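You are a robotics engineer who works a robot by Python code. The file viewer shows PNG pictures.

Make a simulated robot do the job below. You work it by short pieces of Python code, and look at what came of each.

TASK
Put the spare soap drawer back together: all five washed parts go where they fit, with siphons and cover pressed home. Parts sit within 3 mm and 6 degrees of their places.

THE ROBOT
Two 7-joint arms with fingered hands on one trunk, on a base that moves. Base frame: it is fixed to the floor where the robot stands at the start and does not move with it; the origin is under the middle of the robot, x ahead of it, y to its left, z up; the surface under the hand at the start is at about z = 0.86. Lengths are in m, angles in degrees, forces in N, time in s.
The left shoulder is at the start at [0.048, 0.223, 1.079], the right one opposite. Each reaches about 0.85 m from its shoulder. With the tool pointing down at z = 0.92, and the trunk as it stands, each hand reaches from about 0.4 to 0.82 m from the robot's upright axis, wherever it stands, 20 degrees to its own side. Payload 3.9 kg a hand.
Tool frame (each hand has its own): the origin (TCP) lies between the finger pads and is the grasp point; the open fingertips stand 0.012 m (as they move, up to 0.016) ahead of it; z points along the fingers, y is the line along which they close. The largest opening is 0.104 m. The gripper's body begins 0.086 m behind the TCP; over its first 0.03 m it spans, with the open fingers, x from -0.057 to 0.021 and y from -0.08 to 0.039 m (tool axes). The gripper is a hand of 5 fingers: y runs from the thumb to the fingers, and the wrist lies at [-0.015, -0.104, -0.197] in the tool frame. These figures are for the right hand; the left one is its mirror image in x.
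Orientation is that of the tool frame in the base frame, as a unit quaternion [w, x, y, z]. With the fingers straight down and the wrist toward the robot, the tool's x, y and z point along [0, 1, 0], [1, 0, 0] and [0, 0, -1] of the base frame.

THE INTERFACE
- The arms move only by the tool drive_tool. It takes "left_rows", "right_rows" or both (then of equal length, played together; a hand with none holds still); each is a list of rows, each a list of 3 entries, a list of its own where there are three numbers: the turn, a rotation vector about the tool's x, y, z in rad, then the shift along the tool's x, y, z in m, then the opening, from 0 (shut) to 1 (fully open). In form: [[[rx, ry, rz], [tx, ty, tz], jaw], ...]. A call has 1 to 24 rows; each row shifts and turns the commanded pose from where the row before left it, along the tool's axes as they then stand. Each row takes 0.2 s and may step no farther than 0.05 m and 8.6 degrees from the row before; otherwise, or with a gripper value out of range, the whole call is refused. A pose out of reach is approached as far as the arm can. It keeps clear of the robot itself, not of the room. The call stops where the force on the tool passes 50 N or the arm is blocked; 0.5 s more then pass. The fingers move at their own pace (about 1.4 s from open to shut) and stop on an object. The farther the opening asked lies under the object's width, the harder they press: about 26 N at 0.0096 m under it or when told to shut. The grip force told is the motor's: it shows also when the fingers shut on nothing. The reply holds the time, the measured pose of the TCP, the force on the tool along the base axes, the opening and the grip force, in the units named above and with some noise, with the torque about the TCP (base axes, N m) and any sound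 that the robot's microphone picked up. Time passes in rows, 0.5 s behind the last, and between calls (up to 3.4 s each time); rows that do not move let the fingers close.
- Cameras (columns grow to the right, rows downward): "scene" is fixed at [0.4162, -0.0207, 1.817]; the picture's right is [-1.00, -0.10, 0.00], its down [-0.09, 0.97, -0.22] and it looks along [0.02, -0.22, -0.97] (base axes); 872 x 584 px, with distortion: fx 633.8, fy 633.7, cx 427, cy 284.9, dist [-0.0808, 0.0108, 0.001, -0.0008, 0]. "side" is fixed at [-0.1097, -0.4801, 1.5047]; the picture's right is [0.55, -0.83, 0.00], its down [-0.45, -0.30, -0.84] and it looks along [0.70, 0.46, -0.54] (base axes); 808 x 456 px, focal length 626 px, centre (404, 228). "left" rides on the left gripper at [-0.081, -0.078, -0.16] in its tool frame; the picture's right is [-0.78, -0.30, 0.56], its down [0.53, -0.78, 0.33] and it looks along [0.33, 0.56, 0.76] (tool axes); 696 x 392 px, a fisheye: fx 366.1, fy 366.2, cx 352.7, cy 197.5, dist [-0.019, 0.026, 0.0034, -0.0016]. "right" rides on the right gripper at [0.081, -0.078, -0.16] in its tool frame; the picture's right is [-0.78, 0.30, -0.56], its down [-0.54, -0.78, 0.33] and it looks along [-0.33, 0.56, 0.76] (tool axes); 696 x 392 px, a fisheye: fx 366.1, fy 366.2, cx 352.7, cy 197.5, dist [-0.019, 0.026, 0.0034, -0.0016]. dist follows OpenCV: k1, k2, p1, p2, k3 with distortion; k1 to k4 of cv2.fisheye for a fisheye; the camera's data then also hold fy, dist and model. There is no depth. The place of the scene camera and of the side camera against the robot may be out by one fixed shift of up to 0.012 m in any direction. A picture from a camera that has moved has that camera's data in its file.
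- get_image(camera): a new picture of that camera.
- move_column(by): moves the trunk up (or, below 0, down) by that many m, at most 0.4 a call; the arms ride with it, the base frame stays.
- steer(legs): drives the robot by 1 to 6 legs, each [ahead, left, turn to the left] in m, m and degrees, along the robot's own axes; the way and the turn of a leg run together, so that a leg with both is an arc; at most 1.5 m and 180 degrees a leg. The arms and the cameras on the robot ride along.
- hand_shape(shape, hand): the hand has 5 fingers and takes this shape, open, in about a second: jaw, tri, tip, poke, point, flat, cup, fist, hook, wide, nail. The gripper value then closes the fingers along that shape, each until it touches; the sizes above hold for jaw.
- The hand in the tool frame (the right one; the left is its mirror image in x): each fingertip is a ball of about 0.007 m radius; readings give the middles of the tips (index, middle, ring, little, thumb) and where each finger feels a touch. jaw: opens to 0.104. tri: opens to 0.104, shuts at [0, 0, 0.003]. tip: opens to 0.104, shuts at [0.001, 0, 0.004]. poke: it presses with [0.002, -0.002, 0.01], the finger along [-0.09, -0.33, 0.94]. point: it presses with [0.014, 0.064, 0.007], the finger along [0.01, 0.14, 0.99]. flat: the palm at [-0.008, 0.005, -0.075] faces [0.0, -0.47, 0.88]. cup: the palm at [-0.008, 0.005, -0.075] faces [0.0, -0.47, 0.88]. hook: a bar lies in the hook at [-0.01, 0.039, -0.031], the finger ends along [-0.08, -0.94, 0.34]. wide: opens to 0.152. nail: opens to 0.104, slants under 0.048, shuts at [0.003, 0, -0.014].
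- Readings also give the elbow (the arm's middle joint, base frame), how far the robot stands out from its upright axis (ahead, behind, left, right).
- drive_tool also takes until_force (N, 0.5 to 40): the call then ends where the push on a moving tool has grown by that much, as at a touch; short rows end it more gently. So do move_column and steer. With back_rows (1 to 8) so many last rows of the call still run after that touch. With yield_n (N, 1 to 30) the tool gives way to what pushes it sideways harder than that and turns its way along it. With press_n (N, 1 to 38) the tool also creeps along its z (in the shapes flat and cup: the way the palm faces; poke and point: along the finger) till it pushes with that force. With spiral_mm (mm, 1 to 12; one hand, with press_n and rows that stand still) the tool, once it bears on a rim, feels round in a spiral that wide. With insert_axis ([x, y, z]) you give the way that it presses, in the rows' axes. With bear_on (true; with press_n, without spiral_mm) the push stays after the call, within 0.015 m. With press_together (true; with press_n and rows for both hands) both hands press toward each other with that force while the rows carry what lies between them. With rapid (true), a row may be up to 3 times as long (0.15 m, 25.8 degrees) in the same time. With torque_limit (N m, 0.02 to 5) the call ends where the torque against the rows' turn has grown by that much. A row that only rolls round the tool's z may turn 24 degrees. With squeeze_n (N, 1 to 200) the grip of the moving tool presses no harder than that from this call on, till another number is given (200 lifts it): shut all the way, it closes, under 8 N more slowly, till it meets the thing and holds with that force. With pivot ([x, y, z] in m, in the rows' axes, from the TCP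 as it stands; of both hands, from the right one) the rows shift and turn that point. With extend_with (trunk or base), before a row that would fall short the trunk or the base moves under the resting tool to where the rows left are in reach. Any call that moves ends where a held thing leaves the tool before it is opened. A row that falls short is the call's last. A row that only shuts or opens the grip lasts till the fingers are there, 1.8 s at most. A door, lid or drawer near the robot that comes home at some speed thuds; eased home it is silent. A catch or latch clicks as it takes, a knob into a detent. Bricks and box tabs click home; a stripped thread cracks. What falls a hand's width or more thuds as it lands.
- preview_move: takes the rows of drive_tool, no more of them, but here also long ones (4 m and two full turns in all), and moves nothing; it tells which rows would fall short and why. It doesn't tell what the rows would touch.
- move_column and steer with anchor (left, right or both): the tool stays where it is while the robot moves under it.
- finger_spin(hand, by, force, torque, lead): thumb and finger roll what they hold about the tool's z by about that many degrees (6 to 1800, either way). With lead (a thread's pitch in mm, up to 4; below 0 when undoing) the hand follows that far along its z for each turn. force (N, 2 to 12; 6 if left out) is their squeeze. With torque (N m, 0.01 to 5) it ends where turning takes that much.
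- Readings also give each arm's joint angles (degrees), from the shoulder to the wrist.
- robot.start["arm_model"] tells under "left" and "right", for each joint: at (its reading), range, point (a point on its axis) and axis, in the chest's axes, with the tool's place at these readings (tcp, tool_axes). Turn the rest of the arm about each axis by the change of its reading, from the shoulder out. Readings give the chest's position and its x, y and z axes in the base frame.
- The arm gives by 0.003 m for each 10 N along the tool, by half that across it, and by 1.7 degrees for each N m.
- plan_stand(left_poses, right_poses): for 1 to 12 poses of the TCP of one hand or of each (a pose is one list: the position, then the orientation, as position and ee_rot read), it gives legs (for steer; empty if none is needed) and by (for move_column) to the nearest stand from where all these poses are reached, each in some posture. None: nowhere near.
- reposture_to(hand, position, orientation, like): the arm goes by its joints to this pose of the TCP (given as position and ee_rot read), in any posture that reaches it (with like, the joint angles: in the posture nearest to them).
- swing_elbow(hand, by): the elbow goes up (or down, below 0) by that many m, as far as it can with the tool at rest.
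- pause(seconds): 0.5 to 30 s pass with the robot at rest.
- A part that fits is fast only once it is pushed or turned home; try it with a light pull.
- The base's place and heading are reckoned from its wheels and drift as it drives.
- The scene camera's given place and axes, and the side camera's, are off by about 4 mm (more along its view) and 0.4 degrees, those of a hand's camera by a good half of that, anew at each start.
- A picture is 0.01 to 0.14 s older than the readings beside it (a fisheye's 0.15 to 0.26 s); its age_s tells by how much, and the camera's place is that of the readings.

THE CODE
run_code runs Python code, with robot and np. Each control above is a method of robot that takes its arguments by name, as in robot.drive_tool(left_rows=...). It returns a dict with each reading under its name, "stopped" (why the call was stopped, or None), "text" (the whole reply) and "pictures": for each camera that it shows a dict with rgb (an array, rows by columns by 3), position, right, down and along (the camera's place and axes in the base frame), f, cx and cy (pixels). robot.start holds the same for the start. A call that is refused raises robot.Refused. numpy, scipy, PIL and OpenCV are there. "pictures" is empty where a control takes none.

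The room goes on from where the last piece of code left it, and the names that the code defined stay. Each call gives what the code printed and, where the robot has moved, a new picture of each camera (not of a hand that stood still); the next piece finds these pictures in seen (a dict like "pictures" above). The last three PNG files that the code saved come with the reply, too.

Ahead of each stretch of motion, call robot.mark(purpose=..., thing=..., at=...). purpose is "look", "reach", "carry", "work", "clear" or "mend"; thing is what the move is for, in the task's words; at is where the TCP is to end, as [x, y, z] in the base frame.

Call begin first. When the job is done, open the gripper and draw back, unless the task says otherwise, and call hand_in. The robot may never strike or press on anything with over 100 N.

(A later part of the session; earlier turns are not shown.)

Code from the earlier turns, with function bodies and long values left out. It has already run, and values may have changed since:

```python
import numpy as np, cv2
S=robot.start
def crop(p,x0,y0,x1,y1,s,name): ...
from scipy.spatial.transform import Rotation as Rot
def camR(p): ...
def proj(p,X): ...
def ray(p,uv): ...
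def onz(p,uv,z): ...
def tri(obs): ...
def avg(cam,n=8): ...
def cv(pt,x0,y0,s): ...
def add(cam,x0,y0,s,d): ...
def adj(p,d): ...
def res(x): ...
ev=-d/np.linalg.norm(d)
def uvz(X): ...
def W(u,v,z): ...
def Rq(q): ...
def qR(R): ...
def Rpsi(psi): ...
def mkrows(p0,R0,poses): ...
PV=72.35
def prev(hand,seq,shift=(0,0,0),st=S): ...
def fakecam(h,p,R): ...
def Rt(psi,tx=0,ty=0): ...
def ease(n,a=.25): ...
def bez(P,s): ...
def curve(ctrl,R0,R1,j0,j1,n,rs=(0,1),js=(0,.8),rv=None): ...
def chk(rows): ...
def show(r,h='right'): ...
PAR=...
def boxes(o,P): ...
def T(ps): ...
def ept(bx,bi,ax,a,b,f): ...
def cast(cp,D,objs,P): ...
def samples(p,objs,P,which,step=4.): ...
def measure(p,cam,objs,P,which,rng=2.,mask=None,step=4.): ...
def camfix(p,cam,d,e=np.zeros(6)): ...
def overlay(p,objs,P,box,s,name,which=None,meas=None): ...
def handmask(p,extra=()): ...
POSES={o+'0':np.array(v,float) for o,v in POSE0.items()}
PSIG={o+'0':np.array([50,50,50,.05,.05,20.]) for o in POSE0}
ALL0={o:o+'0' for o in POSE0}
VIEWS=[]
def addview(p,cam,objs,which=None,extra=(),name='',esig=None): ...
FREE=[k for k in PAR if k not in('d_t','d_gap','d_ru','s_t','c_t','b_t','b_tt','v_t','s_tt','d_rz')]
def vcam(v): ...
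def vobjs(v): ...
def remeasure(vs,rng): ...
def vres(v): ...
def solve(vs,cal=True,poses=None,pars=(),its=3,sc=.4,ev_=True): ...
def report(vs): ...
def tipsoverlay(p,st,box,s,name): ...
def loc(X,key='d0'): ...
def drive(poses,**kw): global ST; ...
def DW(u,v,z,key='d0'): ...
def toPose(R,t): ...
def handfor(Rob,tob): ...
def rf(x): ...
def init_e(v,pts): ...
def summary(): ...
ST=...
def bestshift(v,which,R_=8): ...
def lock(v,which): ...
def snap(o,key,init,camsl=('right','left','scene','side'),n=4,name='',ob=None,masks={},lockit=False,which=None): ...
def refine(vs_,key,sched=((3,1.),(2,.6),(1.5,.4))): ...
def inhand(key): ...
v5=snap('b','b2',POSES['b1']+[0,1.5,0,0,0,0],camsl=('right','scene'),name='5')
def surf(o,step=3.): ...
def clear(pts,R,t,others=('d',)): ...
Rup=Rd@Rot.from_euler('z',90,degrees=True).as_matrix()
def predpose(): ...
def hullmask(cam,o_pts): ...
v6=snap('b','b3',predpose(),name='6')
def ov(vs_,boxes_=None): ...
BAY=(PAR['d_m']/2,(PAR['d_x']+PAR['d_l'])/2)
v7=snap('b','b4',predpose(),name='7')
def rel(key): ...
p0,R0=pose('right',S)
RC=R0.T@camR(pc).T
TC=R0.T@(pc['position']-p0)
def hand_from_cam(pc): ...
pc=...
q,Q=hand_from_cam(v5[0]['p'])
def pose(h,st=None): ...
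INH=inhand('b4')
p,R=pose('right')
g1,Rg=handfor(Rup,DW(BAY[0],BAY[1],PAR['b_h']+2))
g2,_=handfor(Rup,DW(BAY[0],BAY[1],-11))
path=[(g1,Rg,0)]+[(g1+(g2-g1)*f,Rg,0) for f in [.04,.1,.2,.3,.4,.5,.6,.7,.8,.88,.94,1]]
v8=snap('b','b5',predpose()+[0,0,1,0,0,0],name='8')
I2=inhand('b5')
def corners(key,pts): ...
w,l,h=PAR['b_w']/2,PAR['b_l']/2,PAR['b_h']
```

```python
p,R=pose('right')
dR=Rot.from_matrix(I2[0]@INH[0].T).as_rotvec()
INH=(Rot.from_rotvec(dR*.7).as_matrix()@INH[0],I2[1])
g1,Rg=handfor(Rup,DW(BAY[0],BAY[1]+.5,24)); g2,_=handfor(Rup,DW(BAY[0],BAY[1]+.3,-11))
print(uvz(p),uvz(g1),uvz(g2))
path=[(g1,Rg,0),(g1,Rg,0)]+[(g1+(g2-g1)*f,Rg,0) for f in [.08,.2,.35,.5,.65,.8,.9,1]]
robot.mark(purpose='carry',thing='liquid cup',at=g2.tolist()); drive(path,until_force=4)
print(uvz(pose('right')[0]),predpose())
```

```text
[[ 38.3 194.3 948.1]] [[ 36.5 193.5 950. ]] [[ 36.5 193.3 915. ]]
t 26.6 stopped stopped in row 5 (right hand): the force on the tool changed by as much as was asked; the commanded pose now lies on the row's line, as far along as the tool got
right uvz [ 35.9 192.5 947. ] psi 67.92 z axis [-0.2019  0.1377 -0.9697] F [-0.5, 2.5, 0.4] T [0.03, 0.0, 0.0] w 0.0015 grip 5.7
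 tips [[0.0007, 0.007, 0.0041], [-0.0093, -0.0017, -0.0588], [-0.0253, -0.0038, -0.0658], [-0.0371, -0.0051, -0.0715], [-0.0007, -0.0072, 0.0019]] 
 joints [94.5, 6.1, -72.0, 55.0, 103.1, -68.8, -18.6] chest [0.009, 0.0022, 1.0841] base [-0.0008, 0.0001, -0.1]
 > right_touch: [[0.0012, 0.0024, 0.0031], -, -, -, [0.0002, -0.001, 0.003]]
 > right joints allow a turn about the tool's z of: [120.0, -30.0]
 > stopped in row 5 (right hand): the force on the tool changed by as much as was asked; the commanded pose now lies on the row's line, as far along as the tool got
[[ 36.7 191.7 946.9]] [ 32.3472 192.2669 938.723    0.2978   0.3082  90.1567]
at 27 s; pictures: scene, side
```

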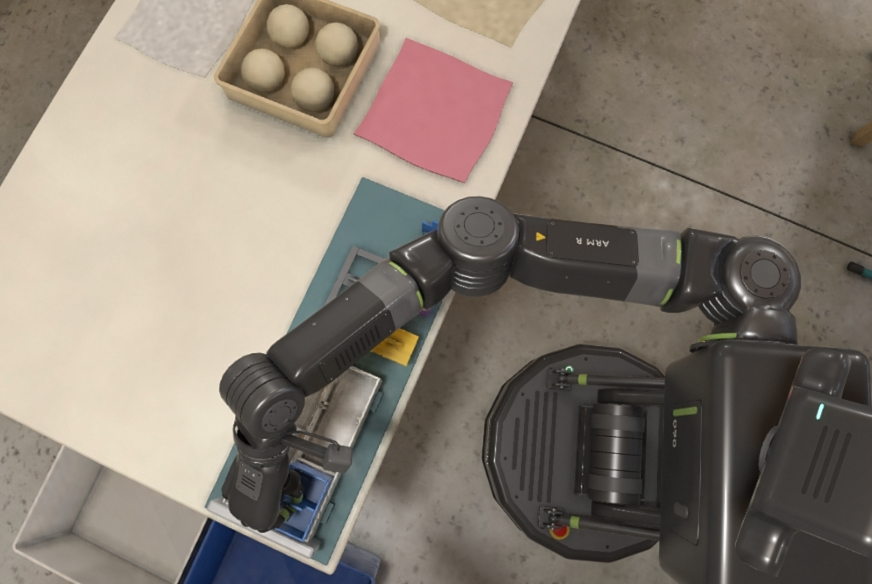

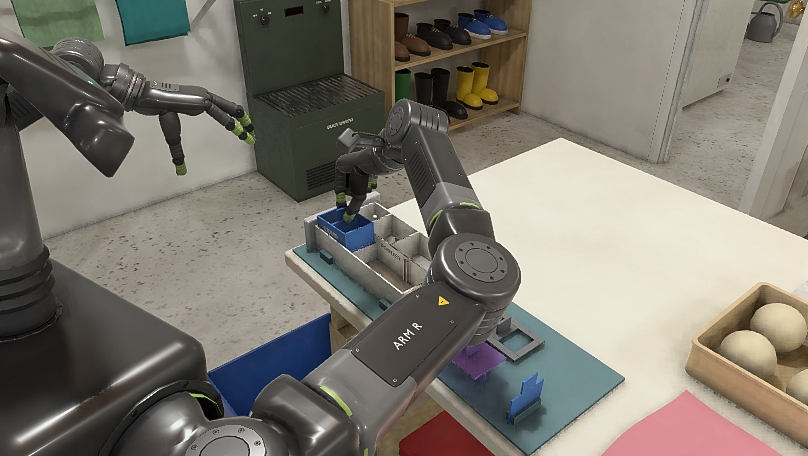

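```python
v9=snap('b','b6',POSES['b5']+[-1,-1,0,0,0,0],name='9')
refine(v9,'b6',((3,1.),(2,.6),(1.5,.4))); rel('b6')
I3=inhand('b6'); print(I3[1]*1000, np.degrees(Rot.from_matrix(I3[0]@I2[0].T).as_rotvec()))
corners('b6',[(a*w,b*l,-h) for a in(-1,1) for b in(-1,1)])
ov(v9); crop(v9[0]['p'],230,300,390,392,9,'b.png'); crop(v9[3]['p'],305,195,395,265,14,'c.png')
```

```text
ri9 290 mad 0.29 [-0.59  1.29 -0.01  0.1   0.06  0.02]
le9 299 mad 0.24 [-0.14  0.14 -0.37  0.06  0.04  0.01]
sc9 132 mad 0.24 [-0.  0. -0.  0.  0.  0.]
si9 197 mad 0.21 [-0.  0. -0. -0.  0.  0.]
b6 [ 32.39 193.89 939.34  -2.04   3.12  90.47] sd [0.1  0.19 0.24 0.24 0.26 0.13]
b6 in drawer frame [ 31.72 192.47  21.57] 
 [[-0.0075 -0.9999  0.0116]
 [ 0.9984 -0.0069  0.057 ]
 [-0.0569  0.012   0.9983]]
[2.5286 1.3888 8.5167] [ 2.3118 -0.7561  0.2977]
[[ 60.6 148.3 -15.7]
 [  2.6 147.9 -15. ]
 [ 59.9 232.6 -20.5]
 [  1.9 232.2 -19.8]]
at 27 s; pictures: a.png, b.png, c.png
```

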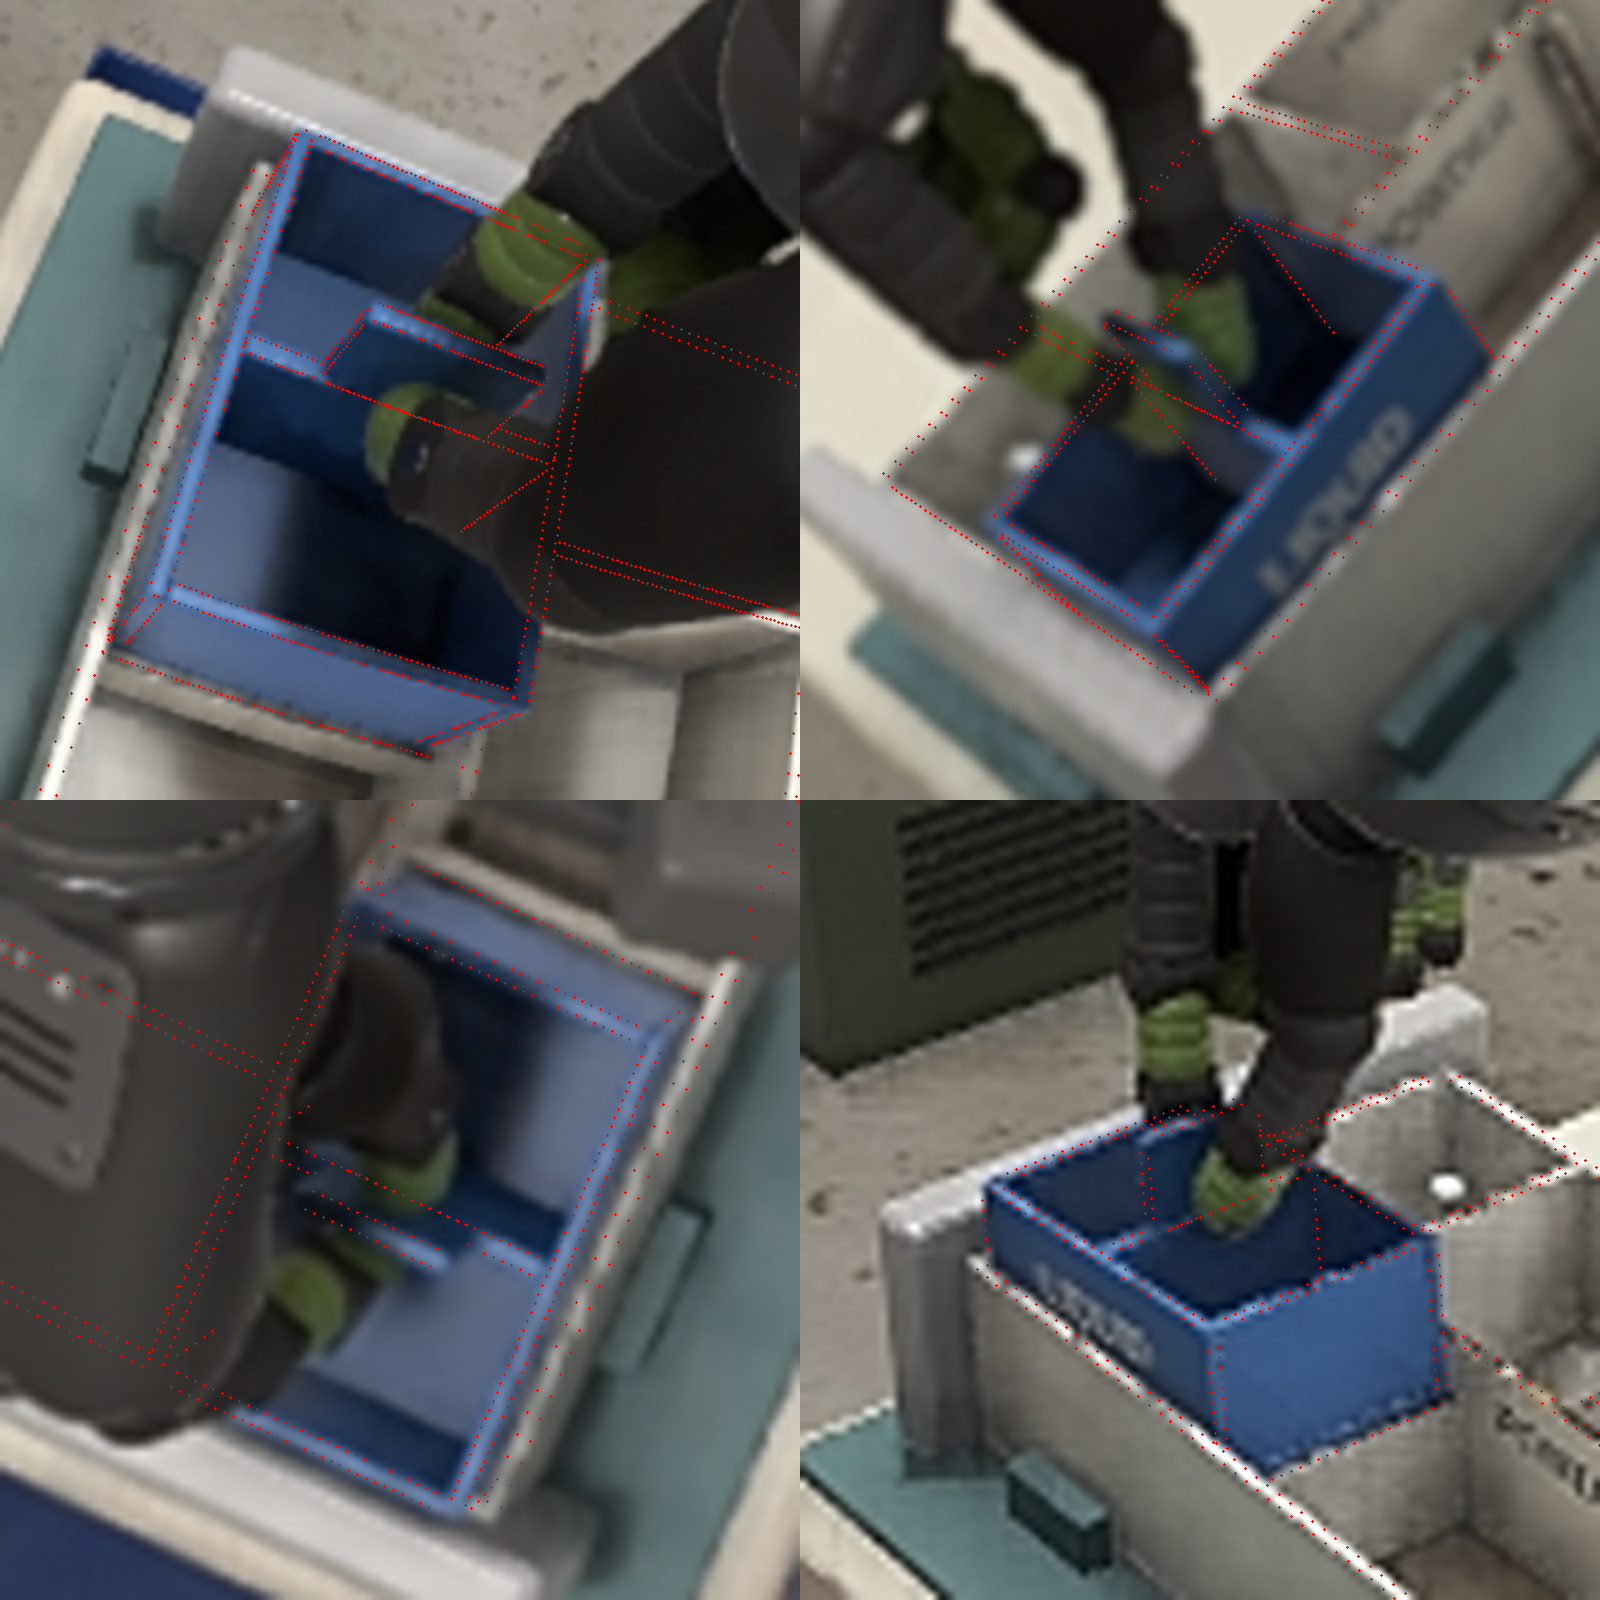

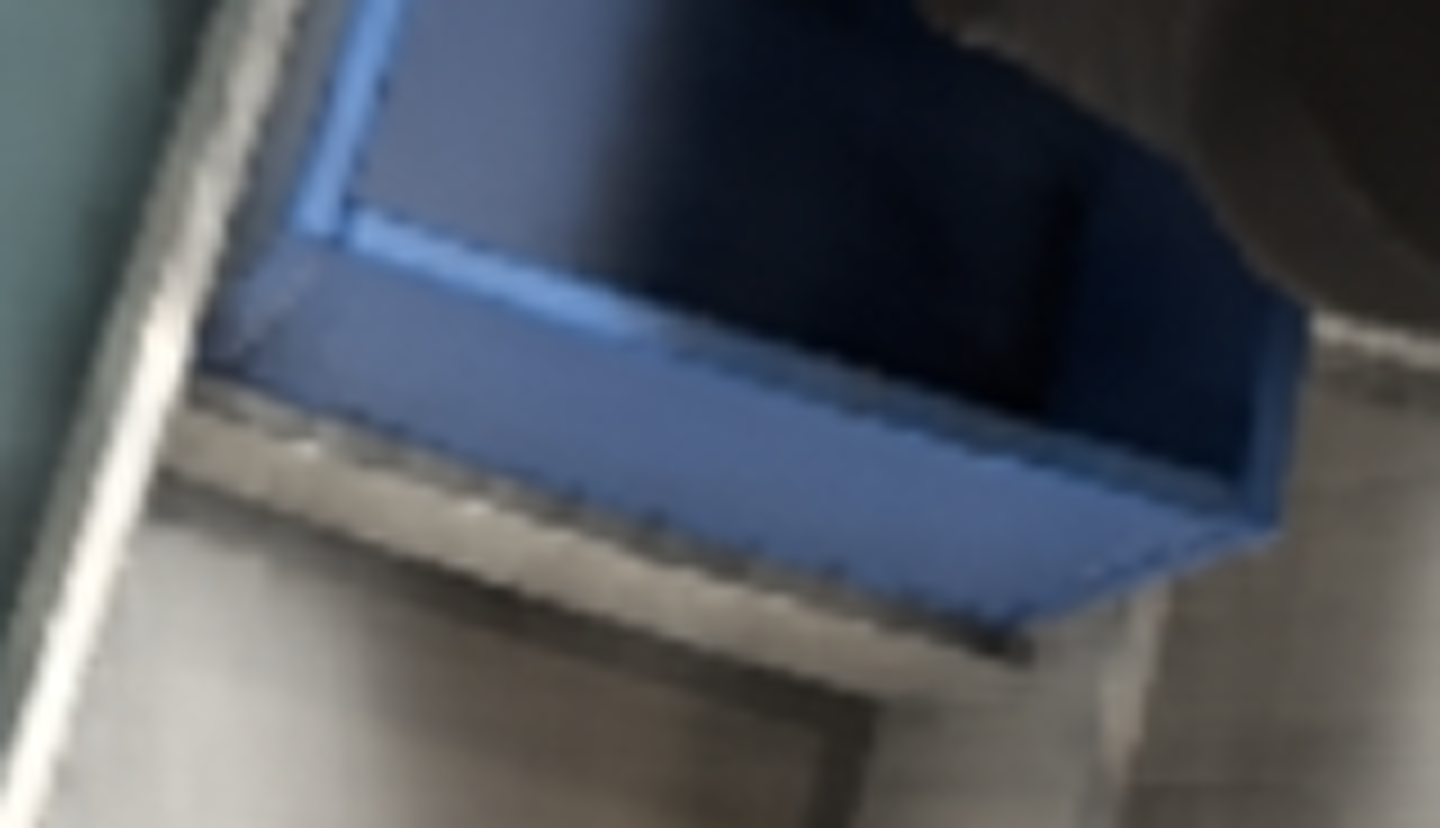

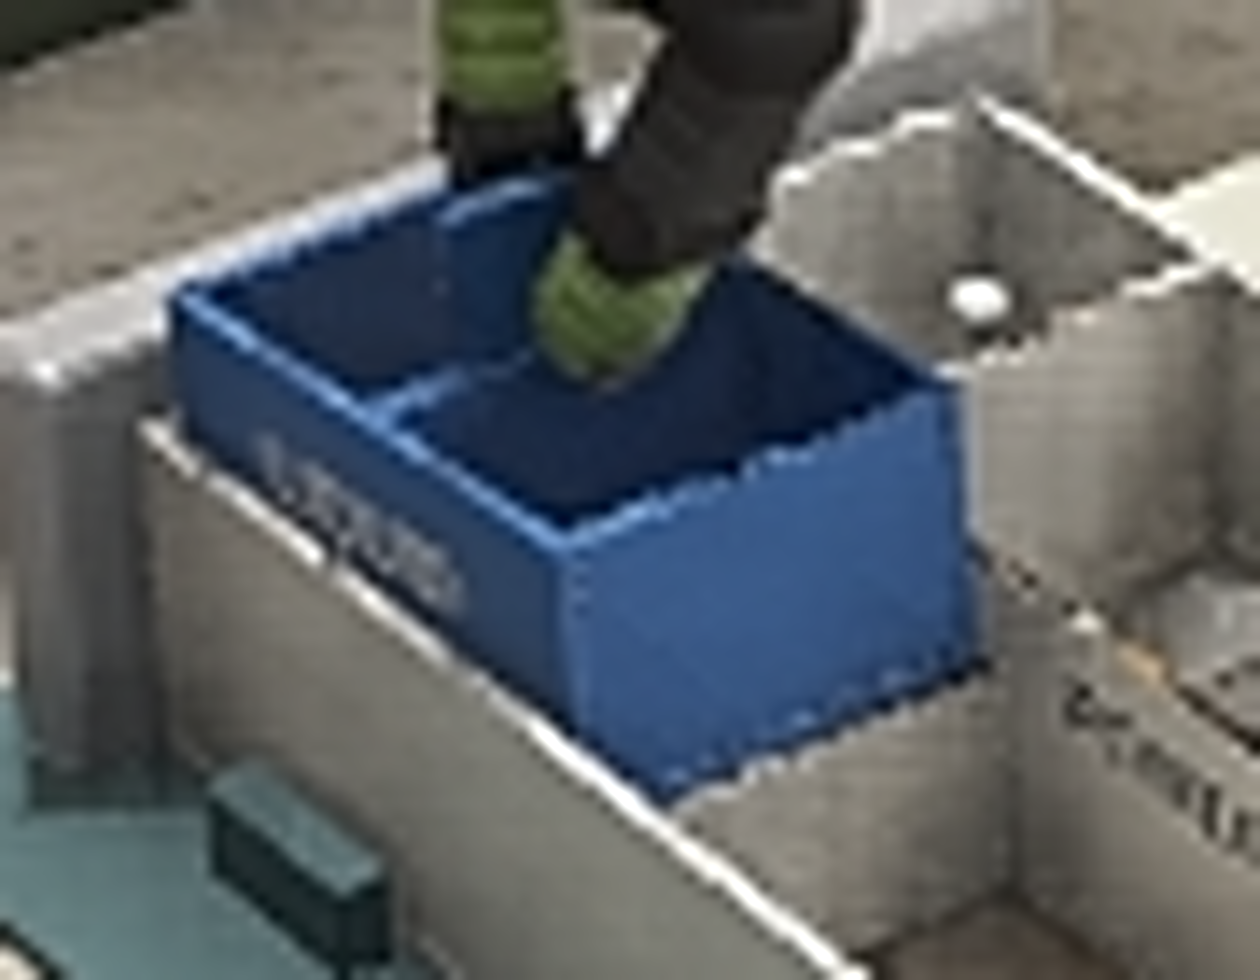

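```python
p,R=pose('right'); print(uvz(p))
g0=p+ev*.0015+[0,0,.004]; g1=p+ev*.0035+[0,0,.004]; g2=p+ev*.0028+[0,0,-.032]
path=[(g0,R,0),(g1,R,0),(g1,R,0)]+[(g1+(g2-g1)*f,R,0) for f in [.08,.2,.35,.5,.65,.8,.9,1]]
robot.mark(purpose='carry',thing='liquid cup',at=g2.tolist()); drive(path,until_force=5.5)
print(uvz(pose('right')[0]),predpose())
```

```text
[[ 36.7 191.7 946.9]]
t 29.7 stopped stopped in row 11 (right hand): the force on the tool changed by as much as was asked; the commanded pose now lies on the row's line, as far along as the tool got
right uvz [ 35.5 194.1 918.5] psi 67.92 z axis [-0.2019  0.1377 -0.9697] F [0.3, 0.0, 0.9] T [0.01, 0.0, 0.03] w 0.0021 grip 6.0
 tips [[0.0005, 0.0059, 0.0037], [-0.0089, -0.0033, -0.0572], [-0.0253, -0.0038, -0.0658], [-0.0371, -0.0051, -0.0715], [0.0003, -0.0077, 0.0033]] 
 joints [91.5, 5.9, -72.1, 55.2, 101.4, -67.1, -19.7] chest [0.0089, 0.0018, 1.0841] base [-0.0008, 0.0001, -0.1]
 > right_touch: [[0.001, 0.0013, 0.0027], -, -, -, [-0.0003, -0.0029, 0.0033]]
 > right joints allow a turn about the tool's z of: [120.0, -30.0]
 > stopped in row 11 (right hand): the force on the tool changed by as much as was asked; the commanded pose now lies on the row's line, as far along as the tool got
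[[ 36.6 195.5 920.1]] [ 32.1797 196.0219 911.8777   0.3118   0.2041  90.2087]
at 30 s; pictures: scene, right, side
```

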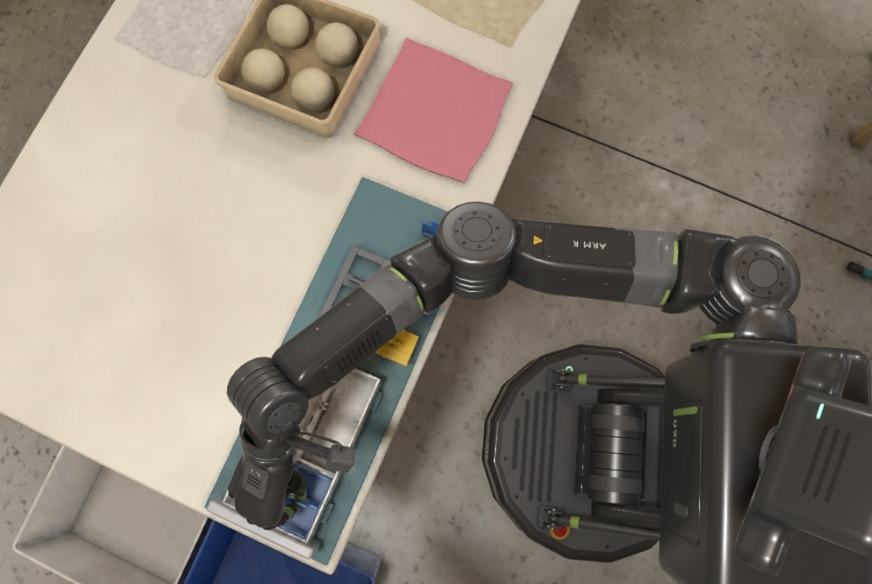

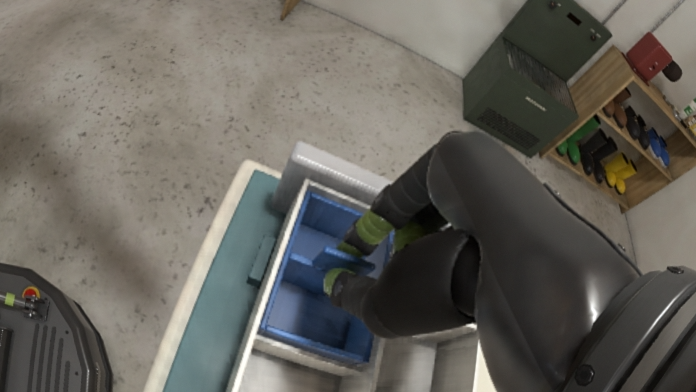

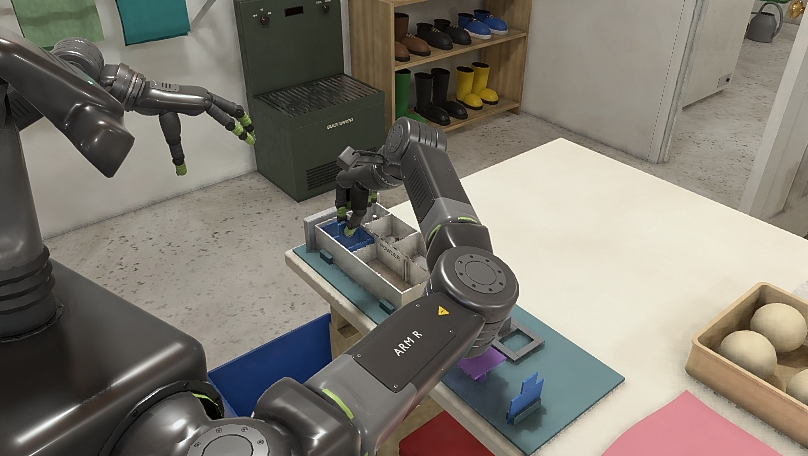

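```python
p,R=pose('right')
robot.mark(purpose='clear',thing='liquid cup',at=(p+[0,0,.04]).tolist())
Rv,tv=T(POSES['v0']); RG=Rpsi(PV+.1); g=tv+np.array([0,0,.010])-RG@np.array([0,-.0007,.0035]); print(uvz(g))
top=p+[0,0,.036]
path1=[(p,R,.13),(p+[0,0,.006],R,.13),(p+[0,0,.02],R,.13),(top,R,.14)]
path2=curve([top,top+[0,0,.05],g+[0,0,.09]+ev*.1,g+[0,0,.09],g+[0,0,.06],g],R,RG,.14,.2,17,rs=(.05,.7))
print(np.array([uvz(q[0])[0] for q in path2])); rows=mkrows(p,R,path1+path2); print(chk(rows)); pv=robot.preview_move(right_rows=rows)['text']; print(pv)
if pv.startswith('every'):
    ST=robot.drive_tool(right_rows=rows[:4]); show(ST)
    robot.mark(purpose='reach',thing='divider',at=g.tolist())
    ST=robot.drive_tool(right_rows=rows[4:]); show(ST); print(uvz(pose('right')[0]))
```

```text
[[   8.8 -236.8  923.5]]
[[  36.2  191.6  964.4]
 [  35.   176.6  973.7]
 [  33.1  151.9  981.8]
 [  30.5  118.3  988.9]
 [  27.9   83.4  994. ]
 [  25.3   48.4  997.9]
 [  22.8   13.2 1000.8]
 [  20.4  -22.  1002.8]
 [  18.1  -57.3 1003.9]
 [  15.9  -92.6 1004. ]
 [  13.8 -127.8 1002.9]
 [  11.9 -163.   999.6]
 [  10.2 -197.5  992.3]
 [   9.1 -226.5  974.7]
 [   8.8 -235.7  950.7]
 [   8.8 -236.7  933. ]
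 [   8.8 -236.8  923.5]]
(np.float64(0.035356532433515726), np.float64(1.640691584450236))
every row is in reach
right fingertips at the last pose, as now bent (base frame): [[0.424, -0.299, 0.916], [0.43, -0.311, 0.978], [0.445, -0.317, 0.987], [0.456, -0.321, 0.992], [0.42, -0.313, 0.917]]
t 31.9 stopped None
right uvz [ 35.8 195.8 954.2] psi 67.92 z axis [-0.2019  0.1377 -0.9697] F [-1.2, 0.6, 0.3] T [0.04, -0.01, 0.03] w 0.0153 grip 0.1
 tips [[0.0016, 0.0145, 0.0045], [-0.0094, -0.004, -0.0468], [-0.0248, -0.0062, -0.0546], [-0.0371, -0.0083, -0.0624], [0.0003, -0.0147, 0.0033]] 
 joints [94.6, 5.1, -70.4, 54.0, 101.9, -70.1, -18.4] chest [0.009, 0.002, 1.0841] base [-0.0008, 0.0001, -0.1]
 > right joints allow a turn about the tool's z of: [120.0, -30.0]
t 36.3 stopped None
right uvz [   7.4 -238.1  920.3] psi 72.51 z axis [ 0.0046  0.0033 -1.    ] F [-0.5, 0.8, 0.1] T [-0.01, -0.03, -0.01] w 0.0204 grip 0.1
 tips [[0.0008, 0.0176, 0.0044], [-0.0088, -0.0022, -0.0463], [-0.0248, -0.0062, -0.0546], [-0.0365, -0.0074, -0.0619], [-0.0002, -0.0184, 0.0025]] 
 joints [79.7, 77.3, -62.5, 107.7, 114.8, -73.3, -44.4] chest [0.0081, -0.0001, 1.0836] base [-0.0008, 0.0001, -0.1]
 > right joints allow a turn about the tool's z of: [190.0, -150.0]
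[[   8.6 -237.1  920.1]]
at 36 s; pictures: scene, right, side
```

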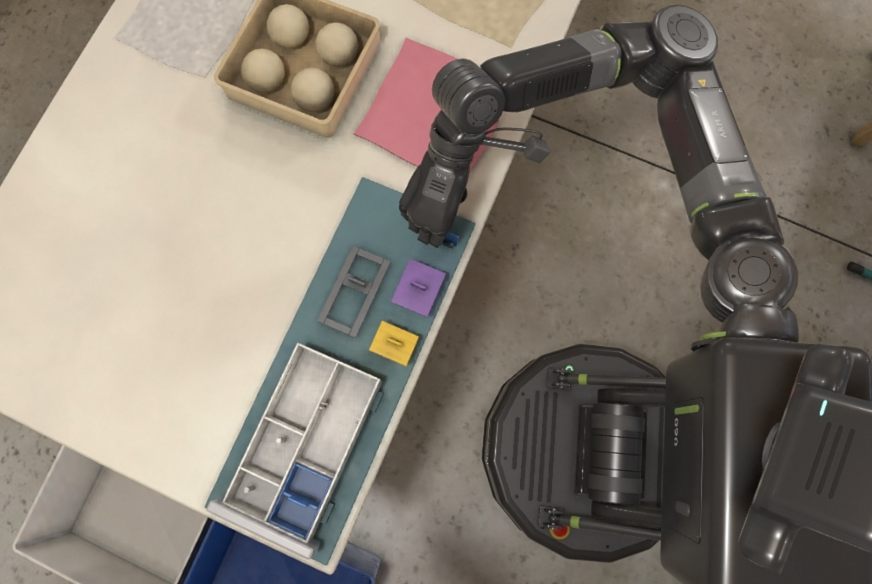

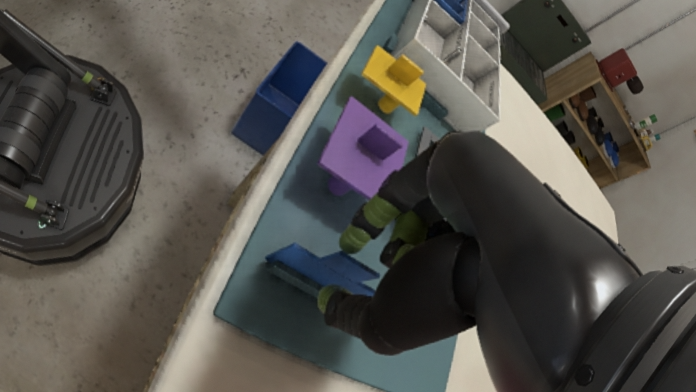

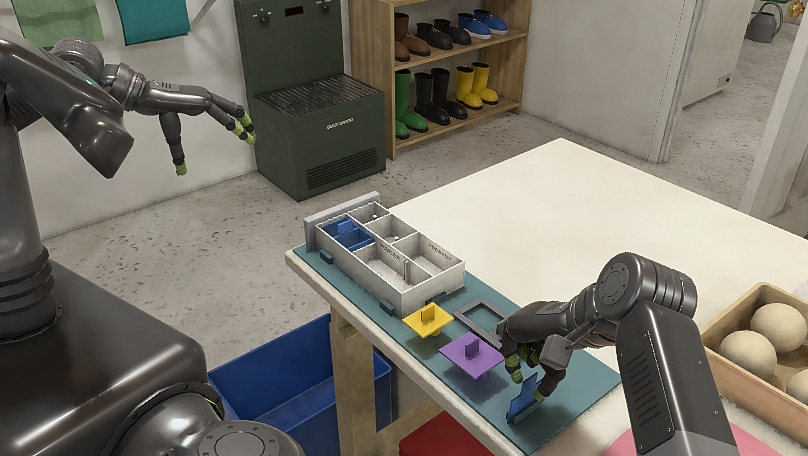

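```python
POSES['d1']=POSES['d0'].copy(); PSIG['d1']=np.array([2,2,.02,.01,.01,1.])
POSES['bf']=toPose(Rup,DW(*BAY,-7.5)); PSIG['bf']=np.array([5,5,5,5,5,5.])
CUR={**ALL0,'d':'d1','b':'bf'}
B={c:avg(c,5) for c in ['scene','side','left','right']}
v10=[addview(B['scene'],'scene',CUR,which=['d','y','p','c','b'],name='sc10'),addview(B['side'],'side',CUR,which=['d','y','p','b'],name='si10'),addview(B['left'],'left',CUR,which=['d','y','p','b'],name='l10'),addview(B['right'],'right',CUR,which=['d','y','p','v'],name='r10')]
for rng,sc in [(3,1.),(2,.6),(1.5,.4)]:
    remeasure(v10,rng); sd=solve(v10,cal=False,poses=['d1','bf'],sc=sc)
for v in VIEWS:
    if v['cam'] in('left','right'): v['esig']=np.array([.8]*3+[.1]*3)
sd=solve(VIEWS,pars=FREE,sc=.3); remeasure(v10,1.5); sd=solve(VIEWS,pars=FREE,sc=.3,its=2); summary(); print({k:round(float(v),2) for k,v in PAR.items()})
overlay(vcam(v10[3]),vobjs(v10[3]),PAR,(240,0,520,340),5,'a.png'); crop(B['scene'],200,330,400,575,6,'b.png'); crop(B['right'],250,210,400,340,9,'c.png')
```

```text
sc0 670 mad 0.09 [-0. -0. -0. -0.  0.  0.]
sc1 664 mad 0.08 [-0. -0. -0. -0.  0. -0.]
si0 648 mad 0.11 [ 0.  0.  0.  0. -0. -0.]
l0 695 mad 0.17 [-0.28 -0.46 -0.09 -0.08  0.04  0.01]
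r0 500 mad 0.16 [-0.19  0.15 -0.19  0.04  0.03  0.01]
l1 426 mad 0.24 [ 1.09 -0.01  0.92 -0.05 -0.12  0.07]
r1 681 mad 0.19 [-0.07 -0.39 -0.45 -0.06  0.01 -0.09]
r2 579 mad 0.23 [ 0.34 -0.26 -0.27 -0.04  0.01 -0.04]
l3 400 mad 0.31 [-0.03 -0.19 -0.05  0.01 -0.01 -0.05]
si3 201 mad 0.15 [ 0. -0. -0. -0. -0. -0.]
sc3 57 mad 0.31 [-0. -0. -0. -0.  0. -0.]
r3 190 mad 0.21 [-0.05  0.27  0.34 -0.01 -0.03  0.06]
sc4 738 mad 0.10 [ 0. -0.  0. -0. -0. -0.]
r4 275 mad 0.36 [-0.47  0.12  0.53 -0.04 -0.08  0.05]
l4 235 mad 0.23 [-0.01 -0.35  0.01 -0.   -0.01 -0.05]
ri5 194 mad 0.34 [ 0.97 -0.46  0.38 -0.06 -0.02 -0.04]
sc5 402 mad 0.10 [ 0. -0.  0. -0. -0. -0.]
ri6 365 mad 0.27 [-0.32 -0.26  0.37  0.01  0.07  0.07]
le6 304 mad 0.24 [-0.14 -0.    0.08  0.   -0.02 -0.01]
sc6 245 mad 0.10 [ 0.  0.  0.  0. -0. -0.]
si6 238 mad 0.14 [ 0. -0.  0.  0. -0. -0.]
ri7 244 mad 0.35 [-0.08  0.03 -0.19  0.01  0.04 -0.02]
le7 309 mad 0.27 [ 0.07 -0.21 -0.28  0.01  0.03  0.02]
sc7 177 mad 0.27 [ 0.  0.  0.  0. -0.  0.]
si7 211 mad 0.22 [ 0.  0.  0.  0. -0.  0.]
ri8 342 mad 0.31 [-0.52  0.27 -0.25  0.03  0.01 -0.  ]
le8 288 mad 0.22 [-0.01  0.36 -0.22  0.04  0.02  0.03]
sc8 166 mad 0.27 [-0.  0. -0.  0.  0.  0.]
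si8 199 mad 0.20 [-0.  0. -0. -0.  0.  0.]
ri9 290 mad 0.27 [-0.22  1.42  0.12  0.08  0.02 -0.02]
le9 299 mad 0.22 [-0.   -0.02 -0.35  0.05  0.02  0.02]
sc9 132 mad 0.21 [-0.  0. -0.  0.  0.  0.]
si9 197 mad 0.17 [-0.  0. -0. -0.  0.  0.]
sc10 730 mad 0.07 [-0. -0. -0. -0.  0. -0.]
si10 399 mad 0.09 [ 0. -0.  0. -0. -0. -0.]
l10 427 mad 0.22 [-0.17  0.41  0.12 -0.   -0.02  0.01]
r10 371 mad 0.16 [ 0.13 -0.5   0.49 -0.01 -0.01 -0.03]
scene [-0.61  4.84 -8.18  0.12  0.13  0.1 ] [2.24 1.8  1.3  0.11 0.14 0.07]
side [ 0.23  4.12 -7.25  0.03  0.06 -0.12] [1.37 1.34 1.66 0.07 0.09 0.09]
left [-0.58 -1.41  1.8  -0.09 -0.24  0.03] [0.73 0.71 0.73 0.08 0.08 0.07]
right [-0.23 -2.17  4.05 -0.23  0.17 -0.21] [0.47 0.48 0.4  0.07 0.07 0.07]
d0 [  0.86   1.07 917.79  -0.01   0.01  -0.01]
y0 [  3.52 -55.14 904.9    0.39  -2.42   0.22]
p0 [   3.92 -144.22  904.86   -1.28   -0.38    0.33]
c0 [  93.83 -106.69  876.87   -0.01    0.     -0.12]
b0 [ 104.08 -234.54  907.42    0.     -0.      0.09]
v0 [   8.79 -237.43  909.63    0.18    0.36    0.46]
bg [ 101.33 -234.42  907.76   -0.13   -0.52    2.97]
b1 [ 19.33  79.94 924.99 -58.29 -45.54  88.18]
b2 [ 19.09  81.22 924.58 -59.12 -43.94  92.36]
b3 [ 30.19 100.78 966.75  -2.74   0.58  90.98]
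b4 [ 31.54 194.37 959.8    0.79   1.16  90.36]
b5 [ 33.82 193.88 939.88  -0.58   4.81  90.16]
b6 [ 32.54 193.63 939.29  -2.1    3.25  90.38]
d1 [  0.85   1.23 917.83  -0.02   0.02  -0.12]
bf [ 32.47 193.53 911.26   0.07   1.44  90.38]
{'d_w': 125.85, 'd_l': 236.42, 'd_m': 62.94, 'd_pw': 110.83, 'd_py': 185.65, 'd_x': 147.24, 'd_xz': -13.97, 'd_t': 2.5, 'd_s': 64.7, 'd_gap': 5.0, 'd_rz': -4.0, 'd_ru': 4.0, 'y_w': 57.98, 'y_l': 46.17, 'p_w': 57.5, 'p_l': 69.19, 's_t': 2.5, 's_tw': 22.67, 's_th': 21.87, 's_tt': 4.0, 'c_w': 62.13, 'c_l': 125.97, 'c_b': 9.31, 'c_x': -11.9, 'c_xw': 17.74, 'c_t': 2.0, 'c_tw': 27.51, 'c_th': 19.76, 'b_w': 84.32, 'b_l': 57.87, 'b_h': 39.3, 'b_t': 2.6, 'b_tw': 27.62, 'b_th': 21.99, 'b_tt': 3.0, 'v_w': 59.24, 'v_h': 46.64, 'v_t': 3.0, 'v_tw': 25.36, 'v_th': 23.01}
at 36 s; pictures: a.png, b.png, c.png
```

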